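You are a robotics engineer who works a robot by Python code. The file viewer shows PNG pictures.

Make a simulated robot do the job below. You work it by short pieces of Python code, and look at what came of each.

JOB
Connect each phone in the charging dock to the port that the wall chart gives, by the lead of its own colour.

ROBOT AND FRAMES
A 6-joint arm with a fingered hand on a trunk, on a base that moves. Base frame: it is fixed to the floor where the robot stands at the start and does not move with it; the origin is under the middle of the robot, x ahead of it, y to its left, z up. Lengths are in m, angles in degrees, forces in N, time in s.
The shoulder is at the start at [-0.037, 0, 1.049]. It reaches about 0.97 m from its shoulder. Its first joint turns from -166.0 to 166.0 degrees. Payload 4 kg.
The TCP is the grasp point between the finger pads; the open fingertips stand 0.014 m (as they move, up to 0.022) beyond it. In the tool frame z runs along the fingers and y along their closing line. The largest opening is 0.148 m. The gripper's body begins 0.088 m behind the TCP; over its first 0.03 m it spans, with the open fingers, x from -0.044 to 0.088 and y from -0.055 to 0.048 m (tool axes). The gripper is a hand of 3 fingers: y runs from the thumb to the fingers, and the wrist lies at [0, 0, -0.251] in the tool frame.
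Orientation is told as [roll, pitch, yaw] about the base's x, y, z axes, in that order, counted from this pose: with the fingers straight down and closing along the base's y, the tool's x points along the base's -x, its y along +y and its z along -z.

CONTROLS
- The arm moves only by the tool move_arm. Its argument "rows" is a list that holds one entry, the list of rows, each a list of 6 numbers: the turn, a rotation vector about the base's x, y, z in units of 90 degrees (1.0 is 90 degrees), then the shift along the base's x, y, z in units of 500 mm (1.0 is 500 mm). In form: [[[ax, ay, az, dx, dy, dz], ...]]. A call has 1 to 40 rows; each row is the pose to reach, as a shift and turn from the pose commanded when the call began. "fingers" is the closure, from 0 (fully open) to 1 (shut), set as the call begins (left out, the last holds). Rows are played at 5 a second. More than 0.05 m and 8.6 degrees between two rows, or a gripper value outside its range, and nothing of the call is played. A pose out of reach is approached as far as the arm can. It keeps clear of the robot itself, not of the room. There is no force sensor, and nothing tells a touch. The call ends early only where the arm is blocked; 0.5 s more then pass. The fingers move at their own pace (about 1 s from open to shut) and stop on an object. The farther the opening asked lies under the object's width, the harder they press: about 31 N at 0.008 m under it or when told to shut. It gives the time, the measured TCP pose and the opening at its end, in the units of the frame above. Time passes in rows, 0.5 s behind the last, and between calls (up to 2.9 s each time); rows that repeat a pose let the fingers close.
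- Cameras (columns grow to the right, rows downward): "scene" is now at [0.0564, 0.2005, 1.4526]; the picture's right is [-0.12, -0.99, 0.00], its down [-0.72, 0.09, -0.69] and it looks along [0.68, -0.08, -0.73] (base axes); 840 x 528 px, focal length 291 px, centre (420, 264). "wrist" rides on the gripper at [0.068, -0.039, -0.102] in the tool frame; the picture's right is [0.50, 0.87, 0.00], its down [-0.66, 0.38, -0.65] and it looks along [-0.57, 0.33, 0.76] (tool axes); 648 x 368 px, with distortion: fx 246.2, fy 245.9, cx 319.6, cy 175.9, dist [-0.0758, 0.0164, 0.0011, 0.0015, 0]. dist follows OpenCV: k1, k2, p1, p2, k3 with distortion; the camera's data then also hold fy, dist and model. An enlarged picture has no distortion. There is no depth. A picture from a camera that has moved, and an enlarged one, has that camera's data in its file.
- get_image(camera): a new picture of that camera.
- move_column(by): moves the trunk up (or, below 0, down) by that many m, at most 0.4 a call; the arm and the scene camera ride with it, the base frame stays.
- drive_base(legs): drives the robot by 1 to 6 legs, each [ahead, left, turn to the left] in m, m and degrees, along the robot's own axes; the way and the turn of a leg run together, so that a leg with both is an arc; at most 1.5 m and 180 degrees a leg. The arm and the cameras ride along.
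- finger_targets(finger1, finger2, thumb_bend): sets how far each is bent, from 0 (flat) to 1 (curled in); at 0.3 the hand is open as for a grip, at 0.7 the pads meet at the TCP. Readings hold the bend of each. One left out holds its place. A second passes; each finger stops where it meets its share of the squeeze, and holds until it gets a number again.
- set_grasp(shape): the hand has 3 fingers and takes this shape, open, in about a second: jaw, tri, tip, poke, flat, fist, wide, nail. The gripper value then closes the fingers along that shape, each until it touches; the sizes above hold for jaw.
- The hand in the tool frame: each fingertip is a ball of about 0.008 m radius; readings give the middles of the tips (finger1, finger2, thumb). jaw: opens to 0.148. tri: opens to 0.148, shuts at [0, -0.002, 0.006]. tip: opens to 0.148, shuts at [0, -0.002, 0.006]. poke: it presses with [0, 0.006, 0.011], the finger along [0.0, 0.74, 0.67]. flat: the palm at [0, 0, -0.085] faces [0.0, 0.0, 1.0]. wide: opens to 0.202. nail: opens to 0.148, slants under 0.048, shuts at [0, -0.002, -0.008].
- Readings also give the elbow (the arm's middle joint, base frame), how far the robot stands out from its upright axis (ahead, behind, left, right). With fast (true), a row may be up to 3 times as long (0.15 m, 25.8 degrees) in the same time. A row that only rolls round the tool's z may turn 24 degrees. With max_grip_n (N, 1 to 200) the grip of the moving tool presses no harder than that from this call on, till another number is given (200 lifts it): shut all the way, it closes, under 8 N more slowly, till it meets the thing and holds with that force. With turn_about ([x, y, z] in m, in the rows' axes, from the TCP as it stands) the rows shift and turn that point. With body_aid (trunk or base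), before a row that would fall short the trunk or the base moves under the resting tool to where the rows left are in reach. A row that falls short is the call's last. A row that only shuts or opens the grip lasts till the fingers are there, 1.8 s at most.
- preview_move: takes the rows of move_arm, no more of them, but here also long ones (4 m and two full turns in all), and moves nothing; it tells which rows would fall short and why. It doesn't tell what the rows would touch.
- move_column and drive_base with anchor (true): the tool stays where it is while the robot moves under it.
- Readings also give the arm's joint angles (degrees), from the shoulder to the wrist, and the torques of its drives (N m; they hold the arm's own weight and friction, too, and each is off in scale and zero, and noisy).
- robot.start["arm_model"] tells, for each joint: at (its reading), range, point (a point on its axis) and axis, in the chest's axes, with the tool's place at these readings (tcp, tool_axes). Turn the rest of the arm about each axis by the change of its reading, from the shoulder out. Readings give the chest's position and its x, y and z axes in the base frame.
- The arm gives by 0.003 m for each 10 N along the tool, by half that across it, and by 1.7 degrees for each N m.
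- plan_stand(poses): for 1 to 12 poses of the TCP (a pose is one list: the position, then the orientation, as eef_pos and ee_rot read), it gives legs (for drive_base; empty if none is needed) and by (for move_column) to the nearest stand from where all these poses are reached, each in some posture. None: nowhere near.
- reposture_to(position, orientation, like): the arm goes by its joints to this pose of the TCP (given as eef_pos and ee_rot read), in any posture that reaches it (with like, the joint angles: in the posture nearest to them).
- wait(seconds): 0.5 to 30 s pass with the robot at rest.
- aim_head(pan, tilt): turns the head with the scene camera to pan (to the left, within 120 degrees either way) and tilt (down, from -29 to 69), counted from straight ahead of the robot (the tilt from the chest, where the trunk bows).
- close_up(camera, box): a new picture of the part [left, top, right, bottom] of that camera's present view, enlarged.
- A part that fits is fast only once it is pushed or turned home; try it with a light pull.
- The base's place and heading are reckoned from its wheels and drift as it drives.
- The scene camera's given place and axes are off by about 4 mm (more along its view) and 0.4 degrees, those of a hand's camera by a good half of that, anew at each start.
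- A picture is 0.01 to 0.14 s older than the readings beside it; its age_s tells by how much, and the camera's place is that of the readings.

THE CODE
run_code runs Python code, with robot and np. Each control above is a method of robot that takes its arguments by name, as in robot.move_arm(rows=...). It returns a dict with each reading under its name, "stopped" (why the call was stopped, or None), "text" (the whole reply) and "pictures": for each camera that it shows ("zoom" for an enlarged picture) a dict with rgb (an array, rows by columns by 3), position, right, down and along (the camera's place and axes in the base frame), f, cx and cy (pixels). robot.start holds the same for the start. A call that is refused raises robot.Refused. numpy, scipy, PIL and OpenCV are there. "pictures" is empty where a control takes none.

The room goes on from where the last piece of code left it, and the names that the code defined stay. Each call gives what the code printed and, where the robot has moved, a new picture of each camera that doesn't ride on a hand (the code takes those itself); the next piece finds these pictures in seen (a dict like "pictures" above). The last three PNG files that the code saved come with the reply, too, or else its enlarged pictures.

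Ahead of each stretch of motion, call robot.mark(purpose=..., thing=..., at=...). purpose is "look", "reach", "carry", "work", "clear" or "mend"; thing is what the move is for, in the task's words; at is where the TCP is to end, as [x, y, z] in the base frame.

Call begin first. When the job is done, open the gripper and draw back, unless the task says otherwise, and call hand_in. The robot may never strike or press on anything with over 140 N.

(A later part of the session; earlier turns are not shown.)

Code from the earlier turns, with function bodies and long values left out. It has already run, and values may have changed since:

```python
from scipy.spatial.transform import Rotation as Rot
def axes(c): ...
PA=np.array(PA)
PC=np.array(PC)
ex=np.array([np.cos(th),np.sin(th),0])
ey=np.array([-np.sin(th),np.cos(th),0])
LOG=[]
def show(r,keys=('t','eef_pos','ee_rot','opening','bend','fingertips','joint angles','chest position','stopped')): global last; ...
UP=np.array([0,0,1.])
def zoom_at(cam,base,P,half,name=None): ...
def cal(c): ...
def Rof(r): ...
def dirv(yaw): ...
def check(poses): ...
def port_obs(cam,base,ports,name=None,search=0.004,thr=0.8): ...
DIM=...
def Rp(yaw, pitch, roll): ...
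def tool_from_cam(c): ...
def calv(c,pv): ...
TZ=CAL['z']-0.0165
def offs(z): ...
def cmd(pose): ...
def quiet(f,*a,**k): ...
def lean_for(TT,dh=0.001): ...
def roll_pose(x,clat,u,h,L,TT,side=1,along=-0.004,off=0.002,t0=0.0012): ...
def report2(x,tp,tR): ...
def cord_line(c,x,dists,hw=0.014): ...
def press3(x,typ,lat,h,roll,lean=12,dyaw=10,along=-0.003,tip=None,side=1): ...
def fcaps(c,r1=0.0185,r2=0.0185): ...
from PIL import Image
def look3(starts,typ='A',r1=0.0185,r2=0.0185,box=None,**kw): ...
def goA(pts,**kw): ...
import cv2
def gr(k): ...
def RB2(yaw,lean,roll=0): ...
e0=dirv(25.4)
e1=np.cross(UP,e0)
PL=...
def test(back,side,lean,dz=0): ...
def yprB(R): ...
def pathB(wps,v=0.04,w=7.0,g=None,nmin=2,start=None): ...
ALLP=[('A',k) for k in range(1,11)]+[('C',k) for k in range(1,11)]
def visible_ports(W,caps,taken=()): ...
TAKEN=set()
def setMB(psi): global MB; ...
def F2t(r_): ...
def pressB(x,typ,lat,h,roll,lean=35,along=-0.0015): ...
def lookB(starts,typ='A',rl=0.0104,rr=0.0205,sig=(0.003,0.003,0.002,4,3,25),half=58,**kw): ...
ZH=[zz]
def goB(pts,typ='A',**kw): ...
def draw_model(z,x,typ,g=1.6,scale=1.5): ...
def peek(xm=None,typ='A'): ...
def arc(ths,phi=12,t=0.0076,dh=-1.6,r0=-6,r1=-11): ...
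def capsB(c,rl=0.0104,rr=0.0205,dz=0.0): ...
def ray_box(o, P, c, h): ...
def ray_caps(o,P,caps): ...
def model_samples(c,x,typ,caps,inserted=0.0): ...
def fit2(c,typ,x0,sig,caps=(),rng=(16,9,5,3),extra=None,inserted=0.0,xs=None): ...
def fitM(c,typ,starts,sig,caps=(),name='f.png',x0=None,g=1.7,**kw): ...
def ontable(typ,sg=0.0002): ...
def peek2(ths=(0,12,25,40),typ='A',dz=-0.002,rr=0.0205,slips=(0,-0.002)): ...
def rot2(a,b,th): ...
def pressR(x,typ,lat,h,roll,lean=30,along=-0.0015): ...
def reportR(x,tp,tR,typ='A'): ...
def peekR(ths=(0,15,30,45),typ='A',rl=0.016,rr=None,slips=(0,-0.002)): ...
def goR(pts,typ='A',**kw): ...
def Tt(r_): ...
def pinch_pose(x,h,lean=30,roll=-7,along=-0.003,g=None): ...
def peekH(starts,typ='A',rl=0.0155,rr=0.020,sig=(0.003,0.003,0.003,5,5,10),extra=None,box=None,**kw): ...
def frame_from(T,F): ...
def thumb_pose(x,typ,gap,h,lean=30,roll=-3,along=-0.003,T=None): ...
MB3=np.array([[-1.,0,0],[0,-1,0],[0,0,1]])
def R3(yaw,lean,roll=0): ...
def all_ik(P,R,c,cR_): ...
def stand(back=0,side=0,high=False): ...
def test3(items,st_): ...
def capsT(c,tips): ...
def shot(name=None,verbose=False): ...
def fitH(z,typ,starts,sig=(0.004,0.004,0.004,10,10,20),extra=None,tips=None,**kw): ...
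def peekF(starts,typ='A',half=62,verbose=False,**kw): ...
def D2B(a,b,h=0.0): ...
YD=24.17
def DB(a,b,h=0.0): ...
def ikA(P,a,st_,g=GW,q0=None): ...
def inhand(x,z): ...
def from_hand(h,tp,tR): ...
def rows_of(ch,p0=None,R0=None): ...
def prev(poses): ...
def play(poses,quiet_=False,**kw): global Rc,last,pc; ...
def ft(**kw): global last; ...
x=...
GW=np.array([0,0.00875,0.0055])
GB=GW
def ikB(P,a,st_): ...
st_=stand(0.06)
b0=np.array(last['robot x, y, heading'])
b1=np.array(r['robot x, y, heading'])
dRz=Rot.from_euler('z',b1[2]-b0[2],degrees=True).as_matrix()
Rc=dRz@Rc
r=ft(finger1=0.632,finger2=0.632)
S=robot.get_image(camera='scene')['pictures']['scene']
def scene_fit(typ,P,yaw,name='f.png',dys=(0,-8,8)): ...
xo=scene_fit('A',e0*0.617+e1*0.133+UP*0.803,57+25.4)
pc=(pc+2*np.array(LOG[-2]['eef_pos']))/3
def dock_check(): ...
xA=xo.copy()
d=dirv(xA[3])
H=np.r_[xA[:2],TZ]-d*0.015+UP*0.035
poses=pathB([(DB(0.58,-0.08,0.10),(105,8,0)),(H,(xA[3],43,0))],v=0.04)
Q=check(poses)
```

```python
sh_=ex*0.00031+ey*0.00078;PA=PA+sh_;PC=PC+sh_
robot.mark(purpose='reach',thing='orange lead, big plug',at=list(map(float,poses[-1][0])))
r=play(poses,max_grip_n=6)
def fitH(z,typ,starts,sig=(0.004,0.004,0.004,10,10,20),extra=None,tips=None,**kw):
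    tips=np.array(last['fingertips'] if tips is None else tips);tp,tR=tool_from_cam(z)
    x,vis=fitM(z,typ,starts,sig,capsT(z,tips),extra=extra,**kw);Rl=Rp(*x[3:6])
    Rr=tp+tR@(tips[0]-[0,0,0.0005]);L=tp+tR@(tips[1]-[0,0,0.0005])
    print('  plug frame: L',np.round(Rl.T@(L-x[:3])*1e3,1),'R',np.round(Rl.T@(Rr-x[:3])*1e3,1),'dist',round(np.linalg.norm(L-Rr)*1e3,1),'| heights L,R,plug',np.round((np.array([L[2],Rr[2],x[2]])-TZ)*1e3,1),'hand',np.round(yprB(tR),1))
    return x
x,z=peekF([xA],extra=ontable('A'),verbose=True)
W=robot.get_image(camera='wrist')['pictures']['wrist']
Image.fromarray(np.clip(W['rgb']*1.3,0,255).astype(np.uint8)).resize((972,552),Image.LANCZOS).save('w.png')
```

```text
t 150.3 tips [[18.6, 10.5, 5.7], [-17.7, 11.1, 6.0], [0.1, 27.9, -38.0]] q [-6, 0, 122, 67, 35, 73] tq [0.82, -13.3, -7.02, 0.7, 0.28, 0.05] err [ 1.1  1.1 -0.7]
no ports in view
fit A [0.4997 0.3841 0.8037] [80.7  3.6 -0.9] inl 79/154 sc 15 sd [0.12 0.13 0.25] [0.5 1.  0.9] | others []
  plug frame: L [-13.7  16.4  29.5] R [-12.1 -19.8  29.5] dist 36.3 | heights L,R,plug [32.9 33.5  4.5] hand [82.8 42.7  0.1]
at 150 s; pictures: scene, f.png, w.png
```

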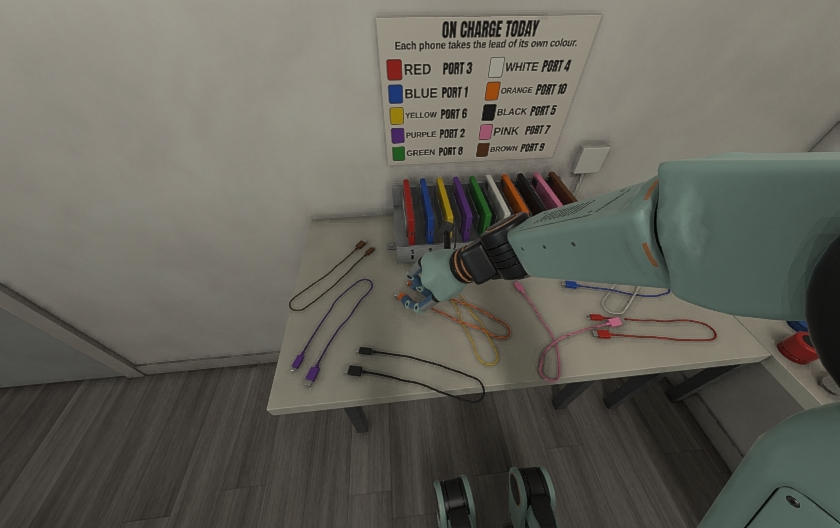

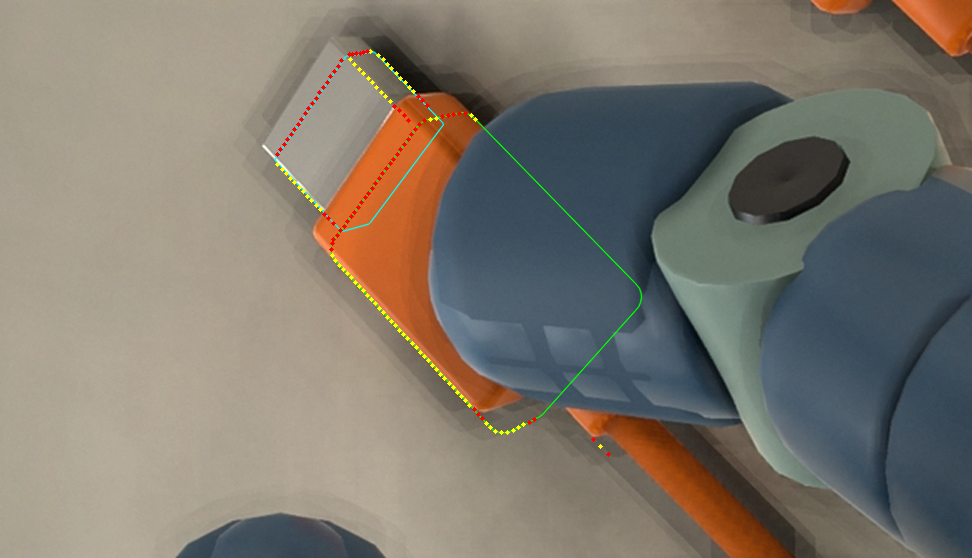

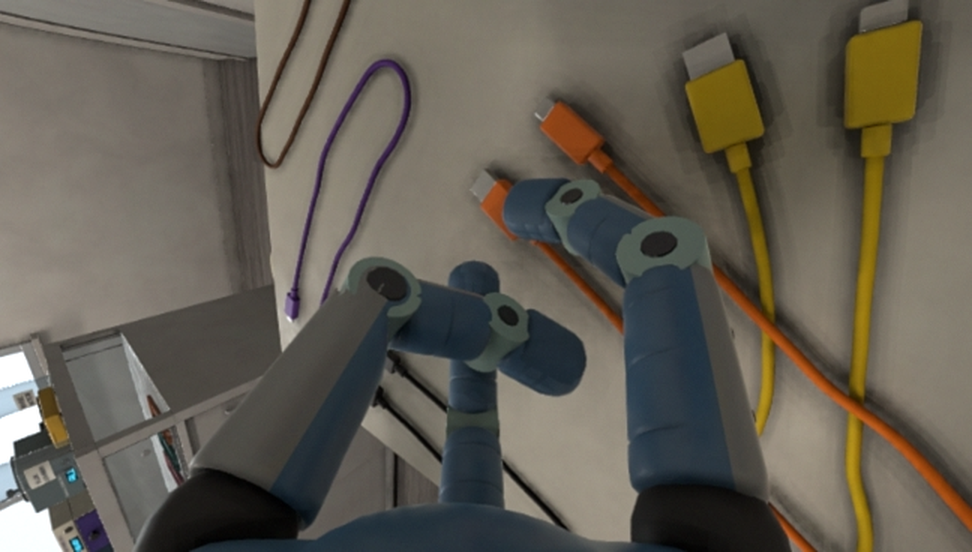

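```python
def spread(x0,dxy=0.0025,dyaw=(0,)):
    d=dirv(x0[3]);s=np.cross(UP,d)
    return [np.r_[x0[:3]+d*a+s*b,x0[3]+dy,x0[4:]] for a,b in ((0,0),(dxy,0),(-dxy,0),(0,dxy),(0,-dxy)) for dy in dyaw]
FLAT=(0.004,0.004,0.0015,6,0.4,0.4)
x=fitH(z,'A',spread(xA),sig=FLAT)
```

```text
fit A [0.5002 0.3864 0.804 ] [82.9 -0.4  0.1] inl 144/151 sc 122 sd [0.15 0.16 0.3 ] [0.2 0.3 0.3] | others [(22, 0), (21, 0), (-25, 0)]
  plug frame: L [-17.5  17.7  27.9] R [-17.3 -18.6  28.6] dist 36.3 | heights L,R,plug [32.9 33.5  4.8] hand [82.8 42.7  0.1]
at 150 s; pictures: f.png
```

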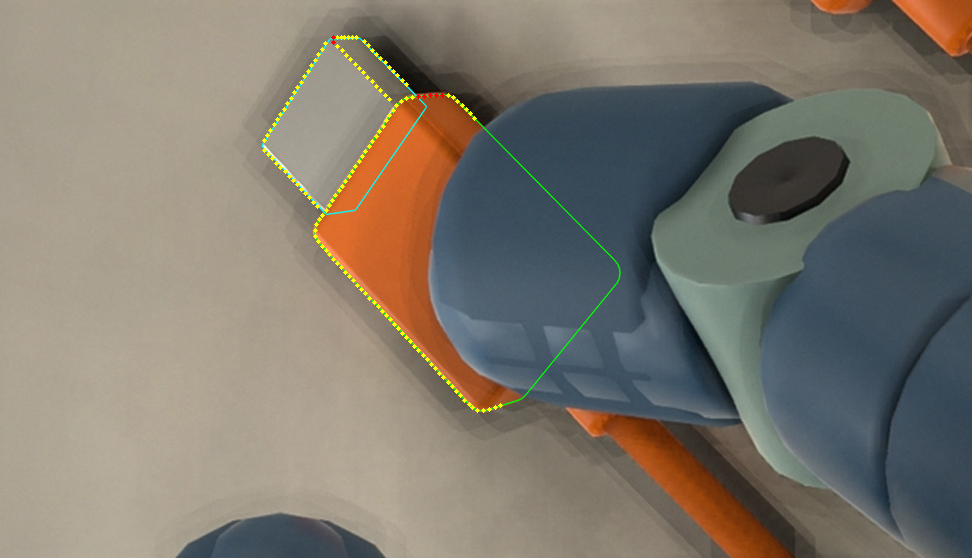

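```python
xA=x.copy();xA[4:]=0;d=dirv(xA[3]);s=np.cross(UP,d);dp,dR=offs(z)
def pinch_pose(x,typ,h,lean=43,roll=0,along=-0.003):
    R=RB2(x[3],lean,roll);P=x[:3]+UP*(h-DIM[typ]['T']/2+0.0001)+dirv(x[3])*along
    return P-R@GW,R
p,R=cmd(pinch_pose(xA,'A',0.0094))
poses=pathB([(p+R@GB+UP*0.010-d*0.002,yprB(R)),(p+R@GB,yprB(R))],v=0.010);check(poses)
robot.mark(purpose='reach',thing='orange lead, big plug',at=list(map(float,p)))
r=play(poses)
x,z=peekF(spread(xA,0.0015),sig=FLAT,name='f0.png')
```

```text
rows 5 end [ -7.   3. 123.  73.  32.  66.] min|J5| 32 max step [1. 1. 0. 2. 1. 2.] ikerr 0.0
t 151.7 tips [[17.9, 10.0, 4.3], [-17.7, 10.0, 6.3], [-0.1, 29.7, -37.1]] q [-7, 4, 122, 73, 33, 67] tq [0.54, -13.87, -5.51, 0.26, 0.1, 0.11] err [ 0.2 -0.2  0.6]
no ports in view
fit A [0.5005 0.3857 0.8044] [83.1 -0.5  0.2] inl 170/187 sc 128 sd [0.11 0.1  0.18] [0.2 0.3 0.3] | others [(128, 0), (128, 0), (128, 0)]
  plug frame: L [-3.6 18.3  5. ] R [ -5.1 -17.3   6.4] dist 35.7 | heights L,R,plug [10.2 11.5  5.2] hand [82.9 43.3  0.2]
at 152 s; pictures: scene, f0.png
```

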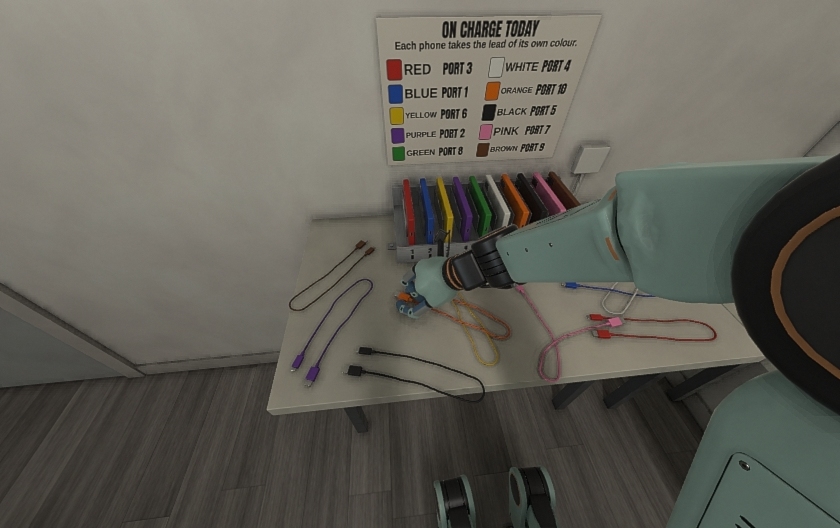

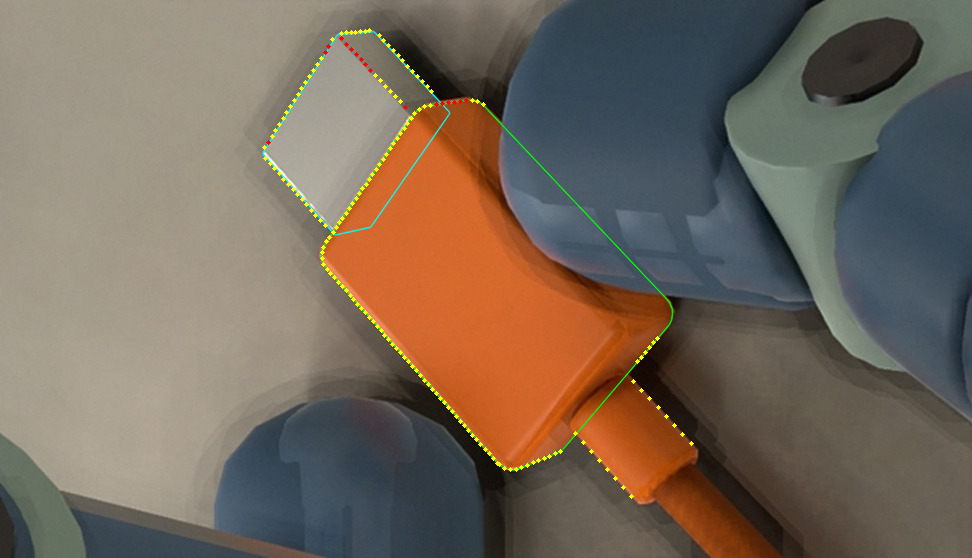

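```python
r=ft(finger1=0.675,finger2=0.675)
x,z=peekF([x,x+[0,0,0,4,0,5],x+[0,0,0,-4,0,-5],np.r_[x[:3]+d*0.002,x[3:]]],name='f0.png',rng=(24,12,6,3))
robot.mark(purpose='carry',thing='orange lead, big plug',at=list(map(float,pc+UP*0.012)))
r=play([(pc+UP*h,Rc) for h in (0.002,0.005,0.009,0.012)])
st=[np.r_[x[:3]+UP*h,x[3],pt,x[5]] for pt in (0,8) for h in (0.011,0.008)]+[x]
x,z=peekF(st,rng=(24,12,6,3))
```

```text
t 152.7 bend [0.65, 0.65, 1.0] tips [[15.4, 9.0, 6.3], [-14.7, 8.5, 5.6], [0.5, 30.2, -39.1]] 
no ports in view
fit A [0.4999 0.3862 0.8044] [82.4 -0.8  0.4] inl 134/150 sc 103 sd [0.12 0.1  0.2 ] [0.2 0.4 0.6] | others [(103, 0), (103, 0), (103, 0)]
  plug frame: L [-3.6 14.6  6.1] R [ -3.1 -15.5   5.4] dist 30.1 | heights L,R,plug [11.4 10.4  5.2] hand [82.9 43.3  0.2]
t 153.8 tips [[15.4, 9.0, 6.3], [-14.6, 10.4, 7.1], [0.5, 30.2, -39.1]] q [-7, 2, 122, 70, 33, 71] tq [0.61, -14.02, -6.69, 0.58, 0.24, 0.12] err [ 0.5  2.1 -0.2]
no ports in view
fit A [0.4991 0.3863 0.8146] [83.1 -0.9 -2.9] inl 117/147 sc 79 sd [0.11 0.09 0.19] [0.2 0.4 0.6] | others [(79, -3), (78, -3), (78, -3)]
  plug frame: L [-3.8 14.1  5.9] R [ -3.5 -16.    5.7] dist 30.0 | heights L,R,plug [20.6 22.  15.4] hand [82.9 43.1  0.3]
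at 154 s; pictures: scene, f0.png, f.png
```

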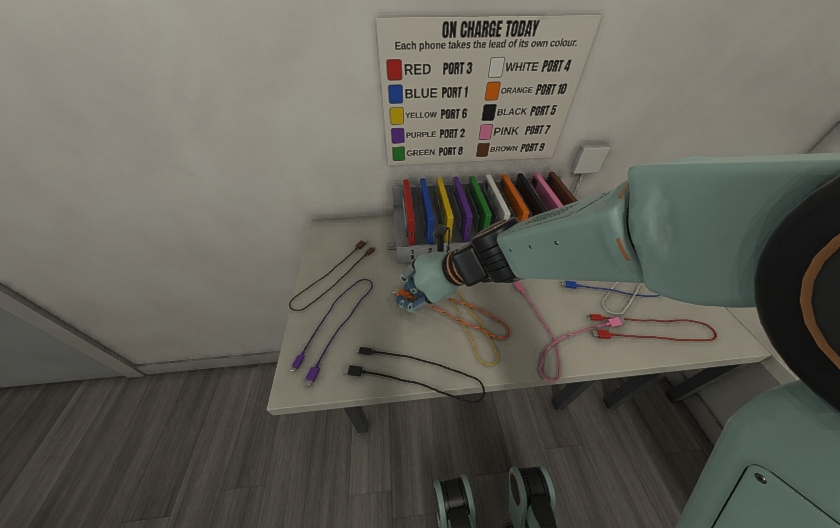

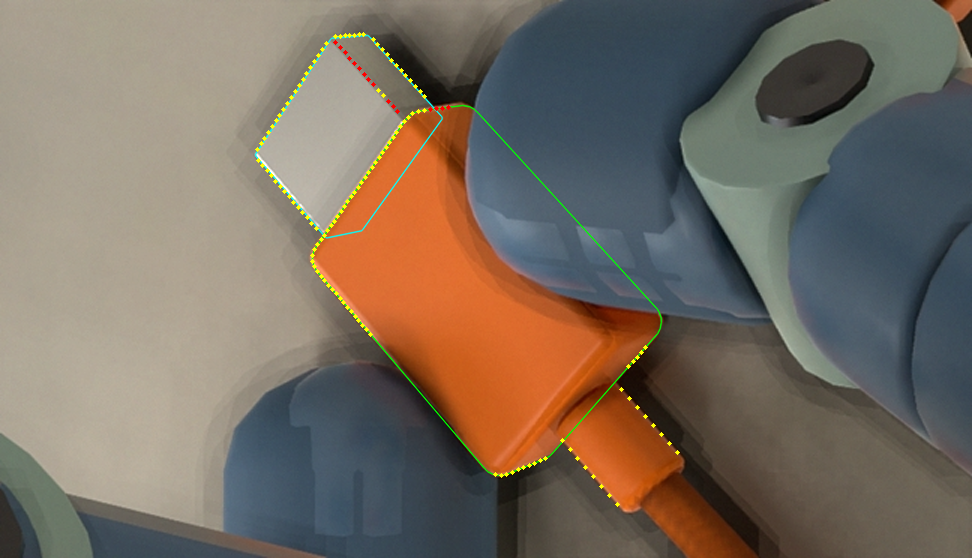

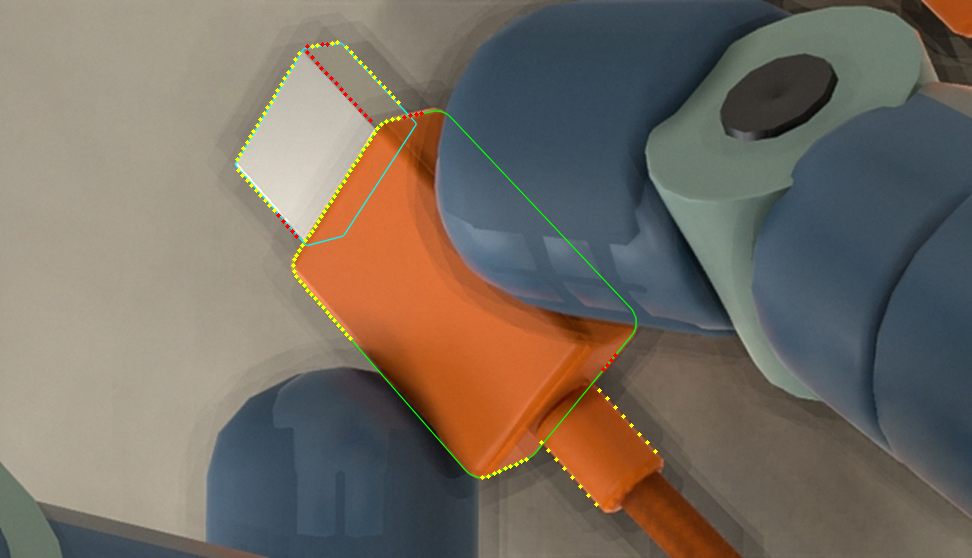

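```python
HI=inhand(x,z);dp,dR=offs(z)
def hand_for(xt,h=None,cm=True):
    # commanded hand pose that puts the held plug at pose xt
    h=HI if h is None else h
    R=Rp(*xt[3:6])@h[1].T;p=xt[:3]-R@h[0]
    return cmd((p,R)) if cm else (p,R)
def wp(pose): return (pose[0]+pose[1]@GB,yprB(pose[1]))
HT=0.120
def ped(k,typ,o,h,xin=0.0098):
    D=DIM[typ];P=PC[k-1]+ex*xin+ey*(0.0065+o-D['W']/2);P[2]=TZ+HT+D['T']/2+h
    return np.r_[P,YD,0,0]
P0=pc+Rc@GB;a0=yprB(Rc)
goal=wp(hand_for(ped(10,'A',0.004,0.010)))
poses=pathB([(P0+UP*0.04-ey*0.02,a0+[-6,0,0]),(DB(0.62,-0.08,0.115),(YD+22,43,0)),(goal[0]-ex*0.035+ey*0.02+UP*0.005,goal[1]+[3,0,0]),goal],v=0.035)
Q=check(poses);print(np.round(Q[::3,:6]));print(prev(poses))
```

```text
rows 18 end [ 32.   6.  97.  53.  36. 117.] min|J5| 31 max step [5. 3. 5. 3. 2. 5.] ikerr 0.0
[[ -7.   2. 122.  70.  33.  71.]
 [ -5.  -5. 123.  63.  32.  84.]
 [  7. -12. 126.  61.  33.  92.]
 [ 21. -12. 122.  60.  35.  98.]
 [ 32.  -5. 111.  59.  40. 104.]
 [ 32.   4. 100.  54.  37. 115.]]
every row is in reach
fingertips at the last pose, as now bent (base frame): [[0.777, 0.05, 0.939], [0.765, 0.077, 0.939], [0.73, 0.044, 0.958]]
at 154 s; pictures: scene
```

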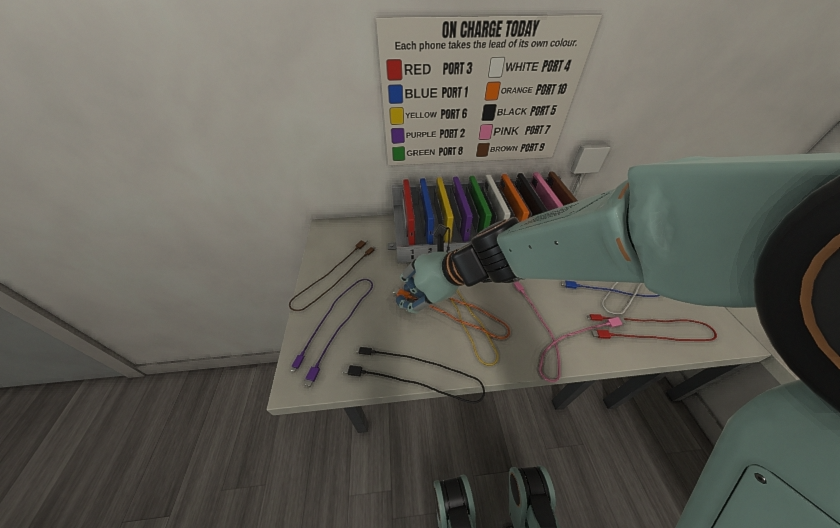

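```python
import inspect
S=robot.get_image(camera='scene')['pictures']['scene']
W=robot.get_image(camera='wrist')['pictures']['wrist']
Image.fromarray(S['rgb']).resize((1260,792),Image.BICUBIC).save('s.png')
Image.fromarray(W['rgb']).resize((1296,736),Image.BICUBIC).save('w.png')
z=zoom_at('scene',cal(S),DB(0.60,-0.05,0.03),190)
Image.fromarray(z['rgb']).resize((1260,792),Image.BICUBIC).save('z.png')
print(len(poses),np.round(wp(poses[-1])[0],4),np.round(wp(poses[-1])[1],1))
print(last['fingertips'],last['bend'])
```

```text
18 [0.7705 0.0628 0.9406] [23.9 44.5  3.2]
[[0.0154, 0.009, 0.0063], [-0.0146, 0.0104, 0.0071], [0.0005, 0.0302, -0.0391]] [0.65, 0.64, 1.0]
at 154 s; pictures: s.png, w.png, z.png
```

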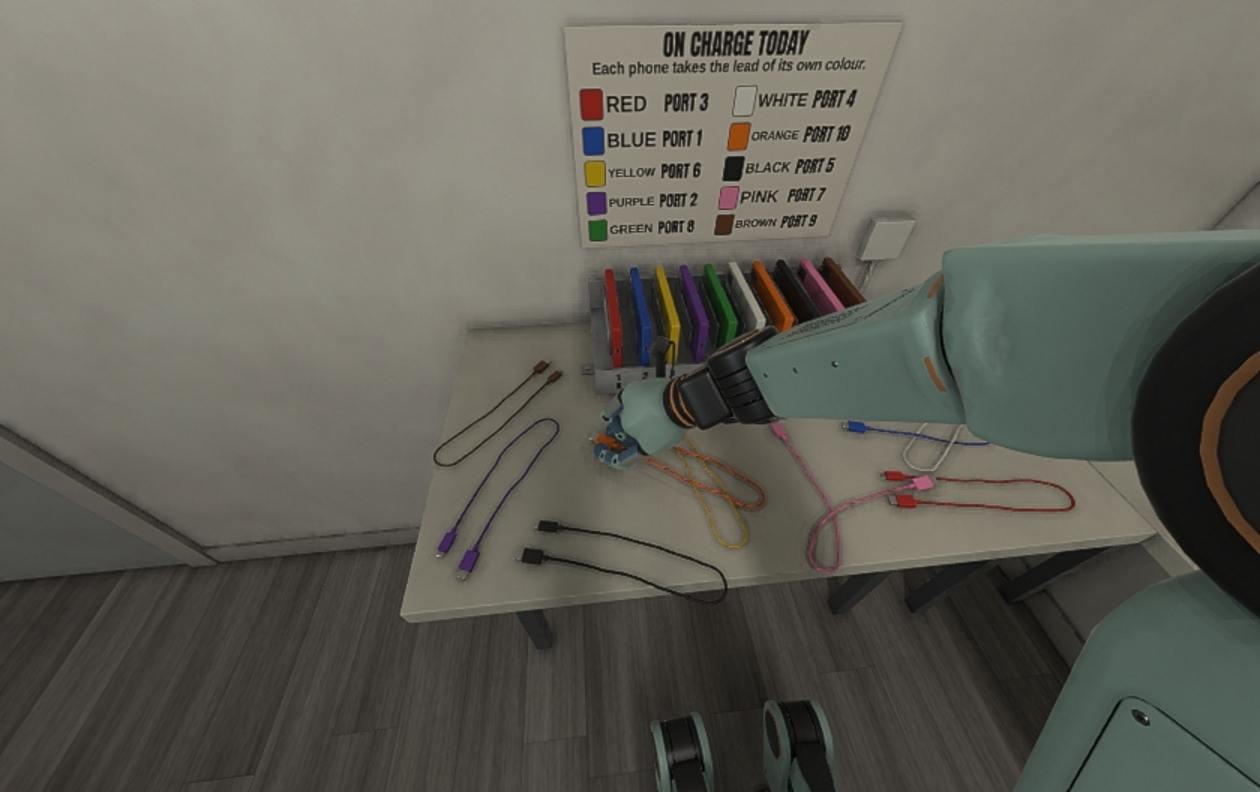

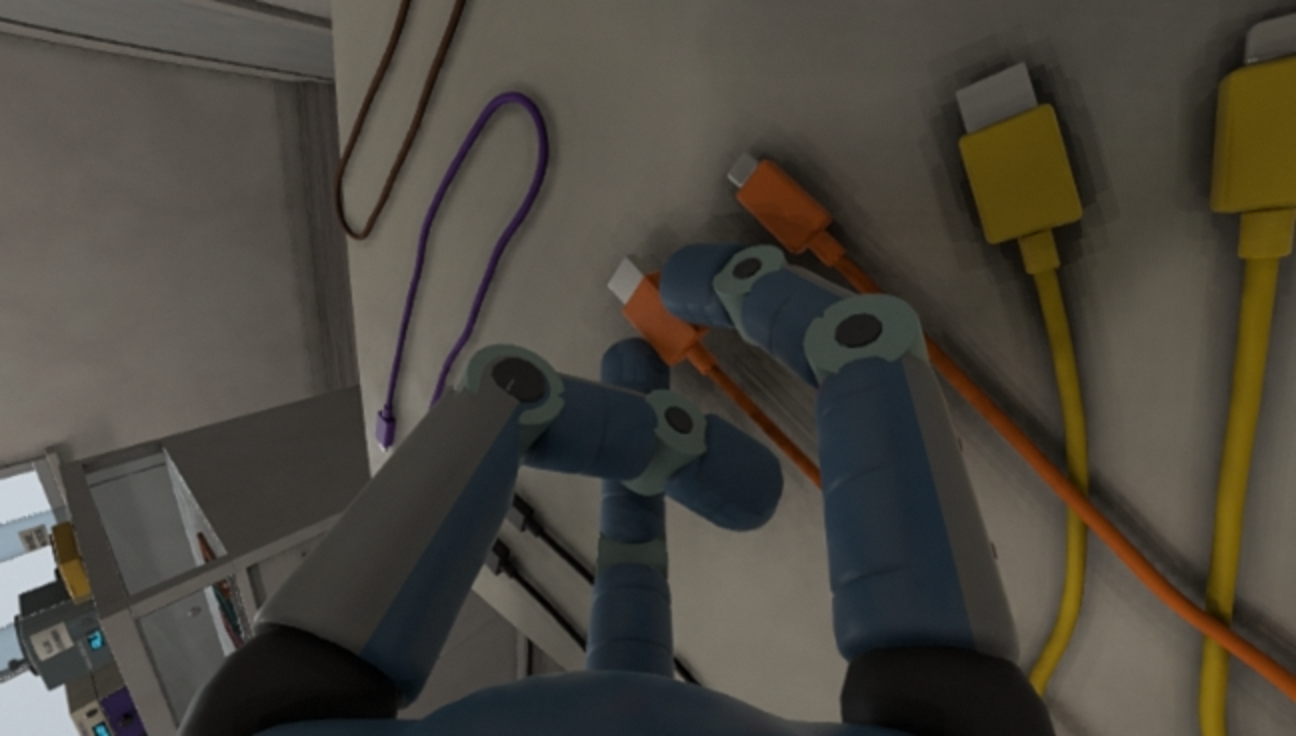

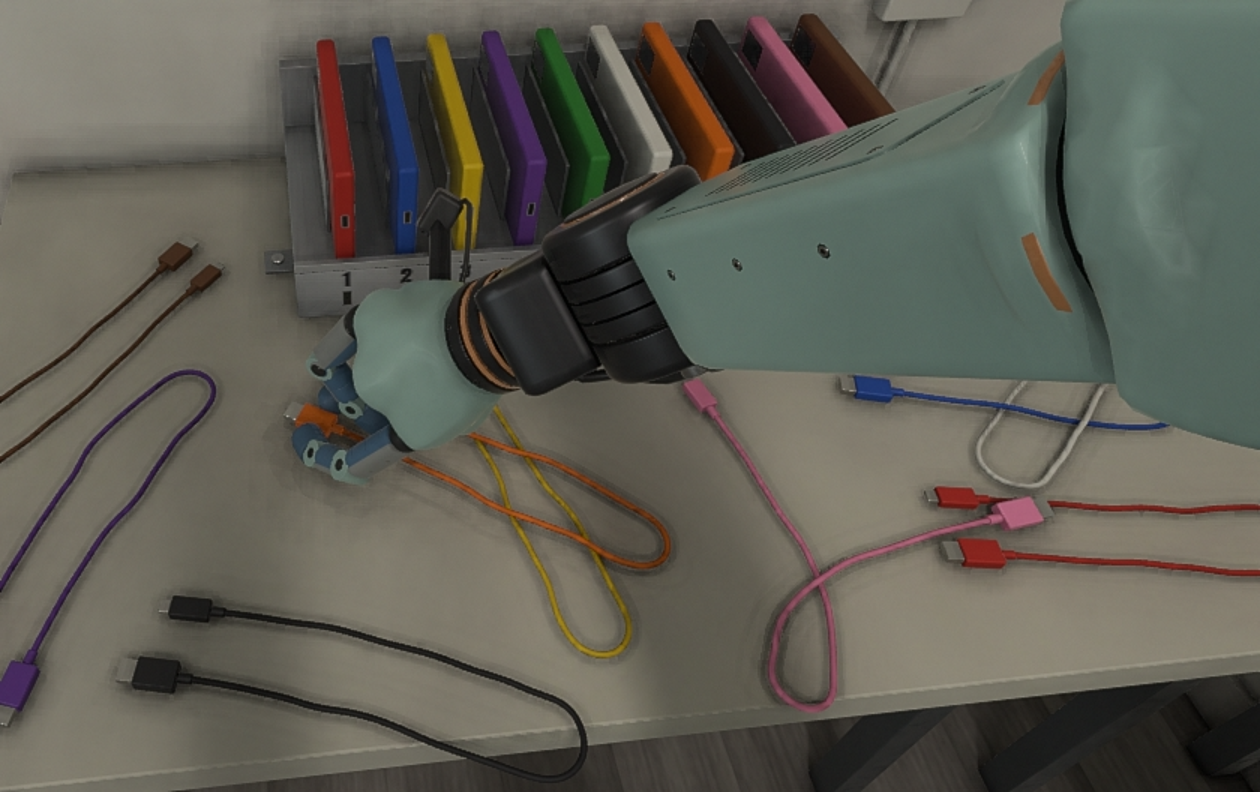

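```python
robot.mark(purpose='carry',thing='orange lead, dock plug',at=poses[-1][0].tolist())
play(poses)
W,pv=shot('p.png',verbose=True)
Image.fromarray(W['rgb']).resize((1296,736),Image.BICUBIC).save('w.png')
tp,tR=tool_from_cam(calv(W,pv))
x0=from_hand(HI,tp,tR);print(np.round(x0,4))
x,z=peekF([x0],sig=(0.002,0.002,0.002,5,5,10),half=75)
```

```text
t 157.9 tips [[13.2, 9.1, 5.9], [-12.6, 9.9, 7.1], [0.2, 28.6, -39.1]] q [32, 6, 97, 53, 37, 118] tq [2.19, -16.86, -7.87, 0.7, -0.27, 0.05] err [-0.4  0.6  0.3]
no ports in view
[ 0.7741  0.0658  0.9329 24.3989  0.0901 -0.1857]
no ports in view
fit A [0.7722 0.0654 0.9336] [26.2 -0.5 -0.5] inl 30/119 sc -41 sd [0.06 0.45 0.58] [1.1 1.8 4. ] | others []
  plug frame: L [-1.3 11.6  5.4] R [ -2.5 -14.2   5.2] dist 25.8 | heights L,R,plug [139.8 139.8 134.4] hand [24.1 44.1  3.1]
at 158 s; pictures: scene, p.png, w.png, f.png
```

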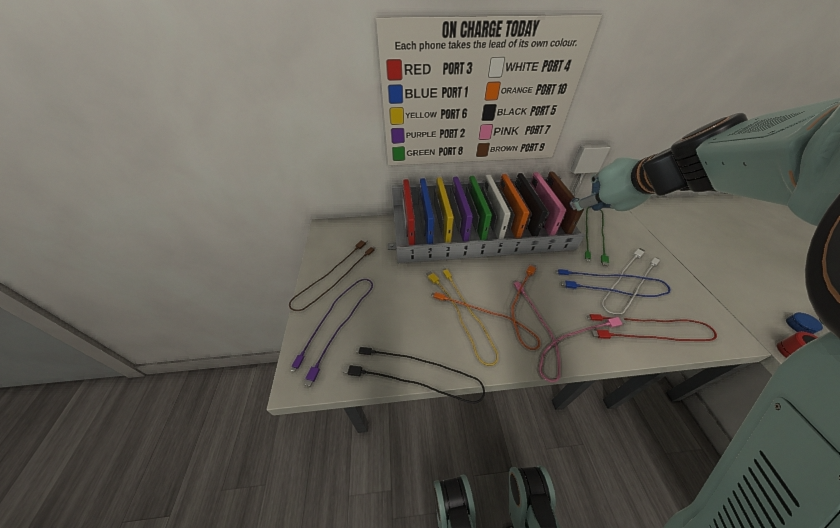

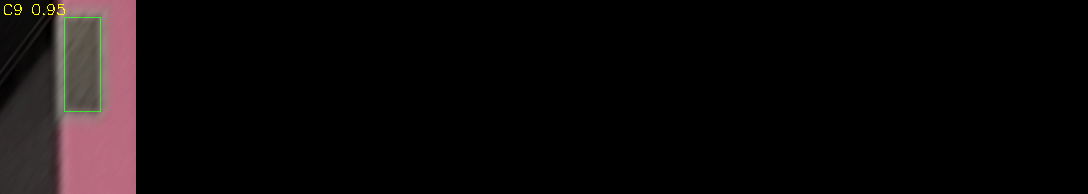

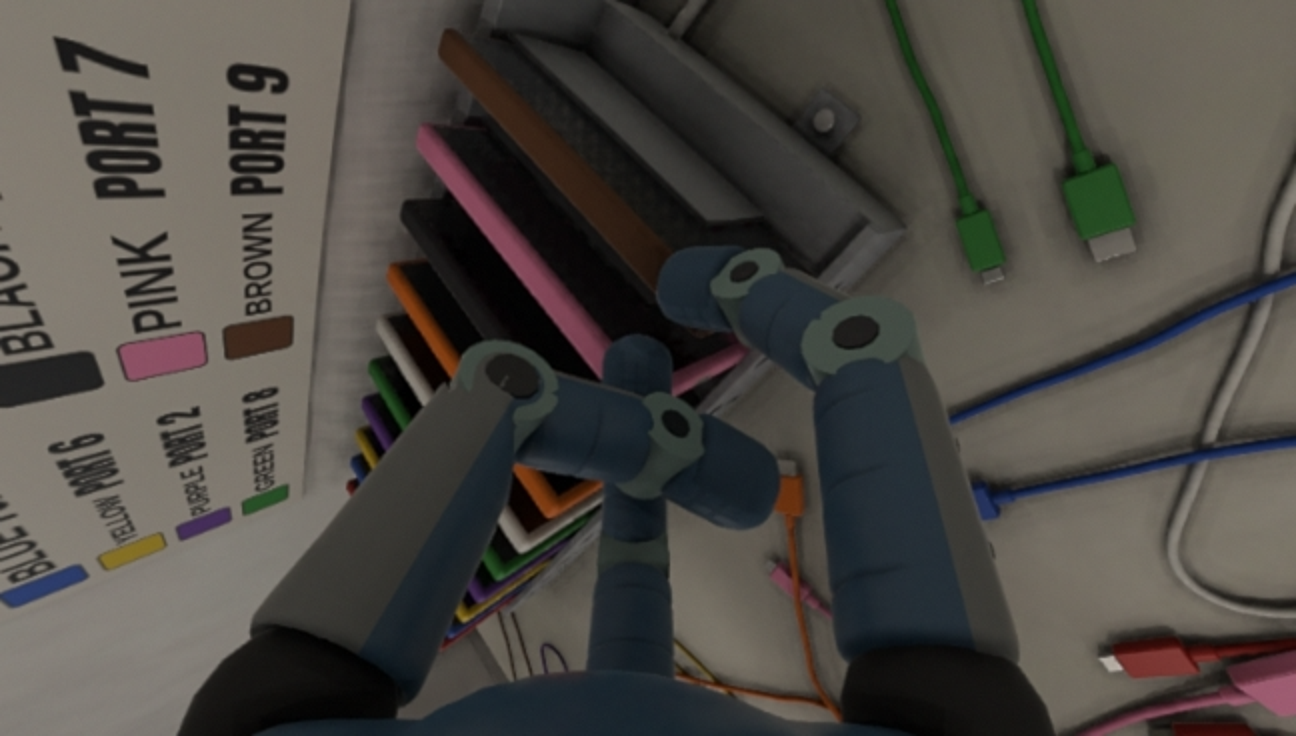

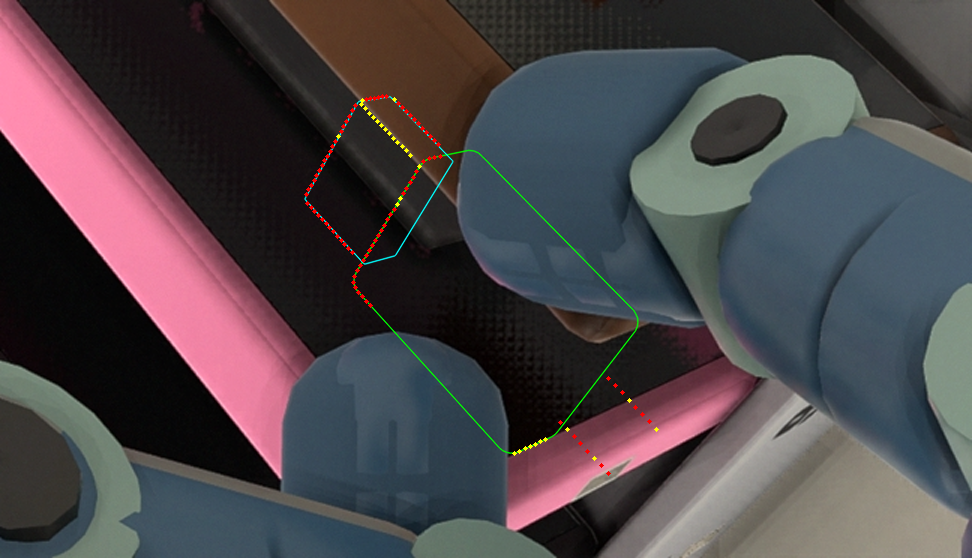

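```python
print(LOG[-1].keys())
for i,r in enumerate(LOG):
    try:
        R=Rof(r);p=np.array(r['eef_pos'])
        T=np.array(r['fingertips'])
        print(i,r['t'],np.round(p[:2],3),'h',round((p[2]-TZ)*1e3,1),'tilt',round(np.degrees(np.arccos(-R[2,2]))),'op',r.get('opening',r.get('gripper')),r['bend'],np.round(T*1e3).astype(int).tolist(),'tipH',np.round((p[2]+T@R[2]-TZ)*1e3,1))
    except Exception as e: print(i,e)
```

```text
.6 [0.628 0.209] h 35.0 tilt 0 op 0.0423 [0.6, 0.6, 0.53] [[23, 14, 6], [-23, 13, 6], [-1, -39, 6]] tipH [29.5 28.9 29.2]
62 75.9 [0.627 0.208] h 18.0 tilt 0 op 0.0426 [0.6, 0.6, 0.53] [[23, 14, 6], [-23, 13, 6], [-1, -39, 6]] tipH [12.3 12.1 12.2]
63 76.6 [0.626 0.213] h 19.1 tilt 0 op 0.0426 [0.6, 0.6, 0.53] [[23, 14, 6], [-23, 13, 6], [-1, -39, 6]] tipH [13.3 13.3 13.3]
64 77.2 [0.625 0.215] h 18.3 tilt 0 op 0.0426 [0.6, 0.6, 0.53] [[23, 14, 6], [-23, 13, 6], [-1, -39, 6]] tipH [12.5 12.5 12.5]
65 79.2 [0.628 0.205] h 34.2 tilt 14 op 0.0426 [0.6, 0.6, 0.53] [[23, 14, 6], [-23, 13, 6], [-1, -39, 6]] tipH [34.7 28.  20.4]
66 80.5 [0.628 0.205] h 34.2 tilt 14 op 0.0333 [0.64, 0.6, 1.0] [[16, 9, 6], [-23, 13, 6], [1, 29, -35]] tipH [32.6 28.  74.1]
67 81.7 [0.628 0.205] h 34.2 tilt 14 op 0.037 [0.64, 0.64, 1.0] [[16, 9, 6], [-18, 9, 6], [0, 28, -39]] tipH [32.6 28.2 77.6]
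68 83.8 [0.629 0.207] h 17.9 tilt 14 op 0.0358 [0.64, 0.64, 1.0] [[16, 9, 6], [-17, 10, 7], [0, 28, -38]] tipH [16.  10.8 60.3]
69 85.7 [0.627 0.21 ] h 15.1 tilt 12 op 0.0357 [0.64, 0.64, 1.0] [[16, 10, 6], [-17, 10, 6], [0, 28, -38]] tipH [11.5 10.4 57.8]
70 87.1 [0.629 0.202] h 17.5 tilt 13 op 0.0355 [0.64, 0.64, 1.0] [[16, 10, 6], [-17, 10, 6], [0, 28, -38]] tipH [15.  12.3 60.2]
71 88.2 [0.629 0.206] h 17.9 tilt 13 op 0.0334 [0.65, 0.64, 1.0] [[16, 11, 6], [-17, 10, 6], [0, 28, -38]] tipH [15.7 12.8 60.5]
72 88.9 [0.629 0.207] h 18.1 tilt 12 op 0.0355 [0.64, 0.64, 1.0] [[16, 11, 6], [-17, 10, 6], [0, 28, -38]] tipH [14.9 13.1 60.8]
73 92.2 [0.622 0.21 ] h 59.3 tilt 35 op 0.0351 [0.64, 0.64, 1.0] [[16, 11, 6], [-17, 10, 6], [0, 28, -38]] tipH [65.2 48.3 98.2]
74 93.5 [0.622 0.21 ] h 59.1 tilt 35 op 0.0333 [0.56, 0.56, 0.6] [[29, 18, 6], [-30, 18, 6], [-1, -21, 2]] tipH [73.9 45.  51.2]
75 94.8 [0.622 0.21 ] h 59.1 tilt 35 op 0.0258 [0.92, 0.62, 0.62] [[-18, -10, -29], [-20, 12, 6], [0, -22, 6]] tipH [70.8 47.4 47.4]
76 95.7 [0.622 0.21 ] h 59.1 tilt 35 op 0.0338 [1.0, 0.65, 0.66] [[-18, -10, -46], [-15, 8, 6], [0, -10, -1]] tipH [84.6 49.  57.4]
77 96.6 [0.622 0.21 ] h 59.1 tilt 35 op 0.0345 [1.0, 0.65, 0.66] [[-18, -10, -46], [-15, 8, 6], [0, -12, 0]] tipH [84.6 49.  55.5]
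78 97.5 [0.622 0.21 ] h 59.1 tilt 35 op 0.0356 [1.0, 0.65, 0.62] [[-18, -10, -46], [-15, 8, 6], [0, -19, 0]] tipH [84.6 49.  53.3]
79 98.4 [0.622 0.21 ] h 59.1 tilt 35 op 0.0345 [1.0, 0.65, 0.63] [[-18, -10, -46], [-15, 8, 6], [0, -15, 0]] tipH [84.6 49.  54.7]
80 99.3 [0.622 0.21 ] h 59.1 tilt 35 op 0.034 [1.0, 0.65, 0.65] [[-18, -10, -46], [-15, 8, 6], [-1, -11, 0]] tipH [84.6 49.  55.8]
81 100.2 [0.622 0.21 ] h 59.1 tilt 35 op 0.0251 [0.95, 0.65, 0.64] [[-18, -10, -36], [-15, 8, 6], [0, -14, 0]] tipH [76.8 49.  54.6]
82 101.5 [0.622 0.21 ] h 59.1 tilt 35 op 0.0118 [0.75, 0.61, 0.57] [[2, 2, -4], [-22, 13, 6], [0, -25, 0]] tipH [63.4 46.8 51.7]
83 102.8 [0.622 0.21 ] h 59.1 tilt 35 op 0.0309 [0.95, 0.61, 0.66] [[-19, -10, -36], [-22, 13, 6], [0, -16, 6]] tipH [76.1 46.8 49.4]
84 103.7 [0.622 0.21 ] h 59.1 tilt 35 op 0.0343 [1.0, 0.65, 0.66] [[-18, -10, -46], [-15, 9, 6], [0, -11, 0]] tipH [84.5 49.5 56.2]
85 104.6 [0.622 0.21 ] h 59.1 tilt 35 op 0.0343 [1.0, 0.63, 0.66] [[-18, -10, -46], [-18, 10, 7], [0, -11, 0]] tipH [84.5 47.4 56.2]
86 106.2 [0.641 0.213] h 23.4 tilt 35 op 0.0343 [1.0, 0.63, 0.66] [[-18, -10, -46], [-18, 10, 7], [0, -11, 0]] tipH [49.2 14.8 19. ]
87 107.3 [0.642 0.214] h 18.6 tilt 35 op 0.0305 [1.0, 0.63, 0.65] [[-18, -10, -46], [-18, 10, 7], [0, -10, -3]] tipH [44.4 10.  16.8]
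88 108.6 [0.64  0.218] h 19.1 tilt 36 op 0.0323 [1.0, 0.63, 0.66] [[-18, -10, -46], [-18, 10, 7], [0, -9, -2]] tipH [44.8 11.4 16.6]
89 110.9 [0.638 0.219] h 18.7 tilt 40 op 0.032 [1.0, 0.63, 0.66] [[-18, -10, -46], [-18, 10, 7], [0, -9, -3]] tipH [43.9 15.5 16.1]
90 112.0 [0.637 0.217] h 26.7 tilt 32 op 0.034 [1.0, 0.63, 0.66] [[-18, -10, -46], [-18, 10, 7], [0, -11, 0]] tipH [56.3 20.8 21.6]
91 112.9 [0.637 0.217] h 26.4 tilt 32 op 0.0345 [1.0, 0.65, 0.63] [[-18, -10, -46], [-14, 9, 6], [0, -16, 0]] tipH [55.9 21.6 19. ]
92 114.0 [0.637 0.217] h 19.1 tilt 32 op 0.0345 [1.0, 0.65, 0.63] [[-18, -10, -46], [-14, 9, 6], [0, -16, 0]] tipH [48.7 14.2 11.7]
93 115.3 [0.64  0.212] h 18.6 tilt 31 op 0.0333 [1.0, 0.64, 0.63] [[-18, -10, -46], [-17, 9, 6], [0, -15, -2]] tipH [48.3 12.7 13.6]
94 116.7 [0.64  0.212] h 18.7 tilt 31 op 0.0348 [1.0, 0.65, 0.58] [[-18, -10, -46], [-15, 9, 6], [0, -24, -3]] tipH [48.4 12.7 10.9]
95 118.2 [0.639 0.217] h 20.3 tilt 27 op 0.0359 [1.0, 0.65, 0.58] [[-18, -10, -46], [-15, 9, 6], [0, -24, -1]] tipH [52.6 14.2 12. ]
96 119.1 [0.638 0.214] h 20.0 tilt 27 op 0.0359 [1.0, 0.65, 0.58] [[-18, -10, -46], [-16, 8, 6], [0, -24, -1]] tipH [52.2 13.9 11.7]
97 119.7 [0.639 0.216] h 18.3 tilt 27 op 0.0359 [1.0, 0.65, 0.58] [[-18, -10, -46], [-14, 9, 6], [0, -24, -1]] tipH [50.6 13.1 10. ]
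98 120.3 [0.639 0.212] h 19.0 tilt 27 op 0.0359 [1.0, 0.65, 0.58] [[-18, -10, -46], [-14, 9, 6], [0, -24, -1]] tipH [51.3 13.8 10.7]
99 121.2 [0.639 0.212] h 19.1 tilt 27 op 0.0347 [1.0, 0.61, 0.6] [[-18, -10, -46], [-22, 14, 6], [1, -20, -1]] tipH [51.4 13.3 12.6]
100 122.1 [0.639 0.215] h 18.6 tilt 30 op 0.0347 [1.0, 0.61, 0.6] [[-18, -10, -46], [-22, 14, 6], [1, -20, -1]] tipH [48.2 11.  12.3]
101 123.2 [0.64  0.216] h 19.3 tilt 30 op 0.032 [1.0, 0.64, 0.65] [[-18, -10, -46], [-13, 11, 8], [0, -11, -2]] tipH [48.8 12.1 16.3]
102 124.5 [0.64  0.216] h 19.5 tilt 30 op 0.0344 [1.0, 0.63, 0.61] [[-18, -10, -46], [-16, 12, 8], [0, -19, -1]] tipH [49.1 11.5 13.6]
103 125.8 [0.641 0.216] h 17.2 tilt 33 op 0.0325 [1.0, 0.61, 0.61] [[-18, -10, -46], [-21, 12, 6], [0, -18, -2]] tipH [45.5 11.3 10.9]
104 126.7 [0.641 0.216] h 17.1 tilt 33 op 0.0339 [1.0, 0.61, 0.63] [[-18, -10, -46], [-21, 12, 6], [0, -15, -1]] tipH [45.4 11.2 11.4]
105 127.9 [0.641 0.216] h 17.2 tilt 33 op 0.0315 [1.0, 0.69, 0.6] [[-18, -10, -46], [-8, 7, 5], [0, -18, -4]] tipH [45.5 14.  12.2]
106 129.2 [0.641 0.218] h 31.7 tilt 33 op 0.0332 [1.0, 0.67, 0.63] [[-18, -10, -46], [-11, 6, 6], [0, -16, -1]] tipH [60.  26.5 25.5]
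107 131.7 [0.62 0.21] h 42.2 tilt 22 op 0.0336 [1.0, 0.67, 0.63] [[-18, -10, -46], [-11, 6, 6], [0, -16, -2]] tipH [81.  39.3 37.5]
108 133.0 [0.62 0.21] h 42.2 tilt 22 op 0.0216 [0.7, 0.6, 0.56] [[13, 8, -4], [-22, 13, 6], [0, -26, 0]] tipH [49.3 41.4 32.4]
109 134.3 [0.62 0.21] h 42.2 tilt 22 op 0.0361 [0.6, 0.6, 1.0] [[23, 13, 5], [-22, 13, 6], [0, 28, -38]] tipH [42.1 41.4 88. ]
110 135.4 [0.62 0.21] h 42.2 tilt 22 op 0.0375 [0.61, 0.61, 1.0] [[22, 12, 6], [-21, 12, 6], [0, 28, -39]] tipH [40.9 41.1 89.1]
111 136.8 [0.627 0.209] h 13.4 tilt 22 op 0.0369 [0.61, 0.61, 1.0] [[22, 12, 6], [-21, 12, 6], [0, 30, -39]] tipH [11.9 12.4 60.8]
112 138.0 [0.626 0.21 ] h 16.0 tilt 22 op 0.0373 [0.67, 0.66, 1.0] [[13, 6, 6], [-13, 6, 7], [0, 30, -39]] tipH [12.8 11.5 63.4]
113 139.4 [0.626 0.209] h 38.1 tilt 22 op 0.037 [0.69, 0.67, 1.0] [[11, 3, 5], [-12, 5, 6], [0, 30, -39]] tipH [34.5 34.2 85.5]
114 142.2 [ 0.54  -0.034] h 112.8 tilt 22 op 0.0366 [0.71, 0.67, 1.0] [[9, 0, 3], [-12, 7, 6], [0, 30, -39]] tipH [109.8 109.9 160.2]
115 144.5 [ 0.484 -0.059] h 113.6 tilt 22 op 0.0358 [0.67, 0.67, 1.0] [[12, 7, 6], [-12, 7, 6], [0, 28, -39]] tipH [110.6 110.7 159.9]
116 146.0 [ 0.486 -0.058] h 113.6 tilt 22 op 0.0354 [0.63, 0.63, 0.99] [[19, 10, 6], [-18, 11, 6], [0, 28, -38]] tipH [112.2 112.2 159.3]
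117 150.3 [0.498 0.373] h 44.3 tilt 43 op 0.0359 [0.63, 0.63, 1.0] [[19, 10, 6], [-18, 11, 6], [0, 28, -38]] tipH [33.  32.4 53.3]
118 151.7 [0.499 0.384] h 21.5 tilt 43 op 0.0358 [0.63, 0.63, 1.0] [[18, 10, 4], [-18, 10, 6], [0, 30, -37]] tipH [11.4 10.2 28.3]
119 152.7 [0.499 0.384] h 21.2 tilt 43 op 0.0363 [0.65, 0.65, 1.0] [[15, 9, 6], [-15, 8, 6], [0, 30, -39]] tipH [10.4 11.4 29. ]
120 153.8 [0.499 0.386] h 32.7 tilt 43 op 0.0367 [0.65, 0.64, 1.0] [[15, 9, 6], [-15, 10, 7], [0, 30, -39]] tipH [21.9 20.5 40.5]
121 157.9 [0.772 0.064] h 151.7 tilt 44 op 0.0356 [0.65, 0.65, 0.99] [[13, 9, 6], [-13, 10, 7], [0, 29, -39]] tipH [140.4 140.4 159.8]
at 158 s; pictures: none, as the robot has not moved
```

```python
import os,glob
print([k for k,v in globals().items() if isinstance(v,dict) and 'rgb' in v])
ims=[]
for i,z in enumerate(ZH):
    im=np.ascontiguousarray(np.clip(z['rgb']*1.7,0,255).astype(np.uint8));im=cv2.resize(im,(388,220));cv2.putText(im,str(i),(4,20),0,0.7,(255,255,0),2);ims.append(im)
while len(ims)%4: ims.append(np.zeros_like(ims[0]))
M=np.vstack([np.hstack(ims[i:i+4]) for i in range(0,len(ims),4)])
Image.fromarray(M).save('m.png')
```

```text
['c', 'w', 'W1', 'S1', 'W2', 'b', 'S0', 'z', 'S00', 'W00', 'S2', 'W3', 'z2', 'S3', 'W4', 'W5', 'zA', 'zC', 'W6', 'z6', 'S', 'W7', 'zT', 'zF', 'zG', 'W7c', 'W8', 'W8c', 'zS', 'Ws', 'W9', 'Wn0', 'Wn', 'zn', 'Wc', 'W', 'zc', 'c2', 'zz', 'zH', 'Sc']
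at 158 s; pictures: m.png
```

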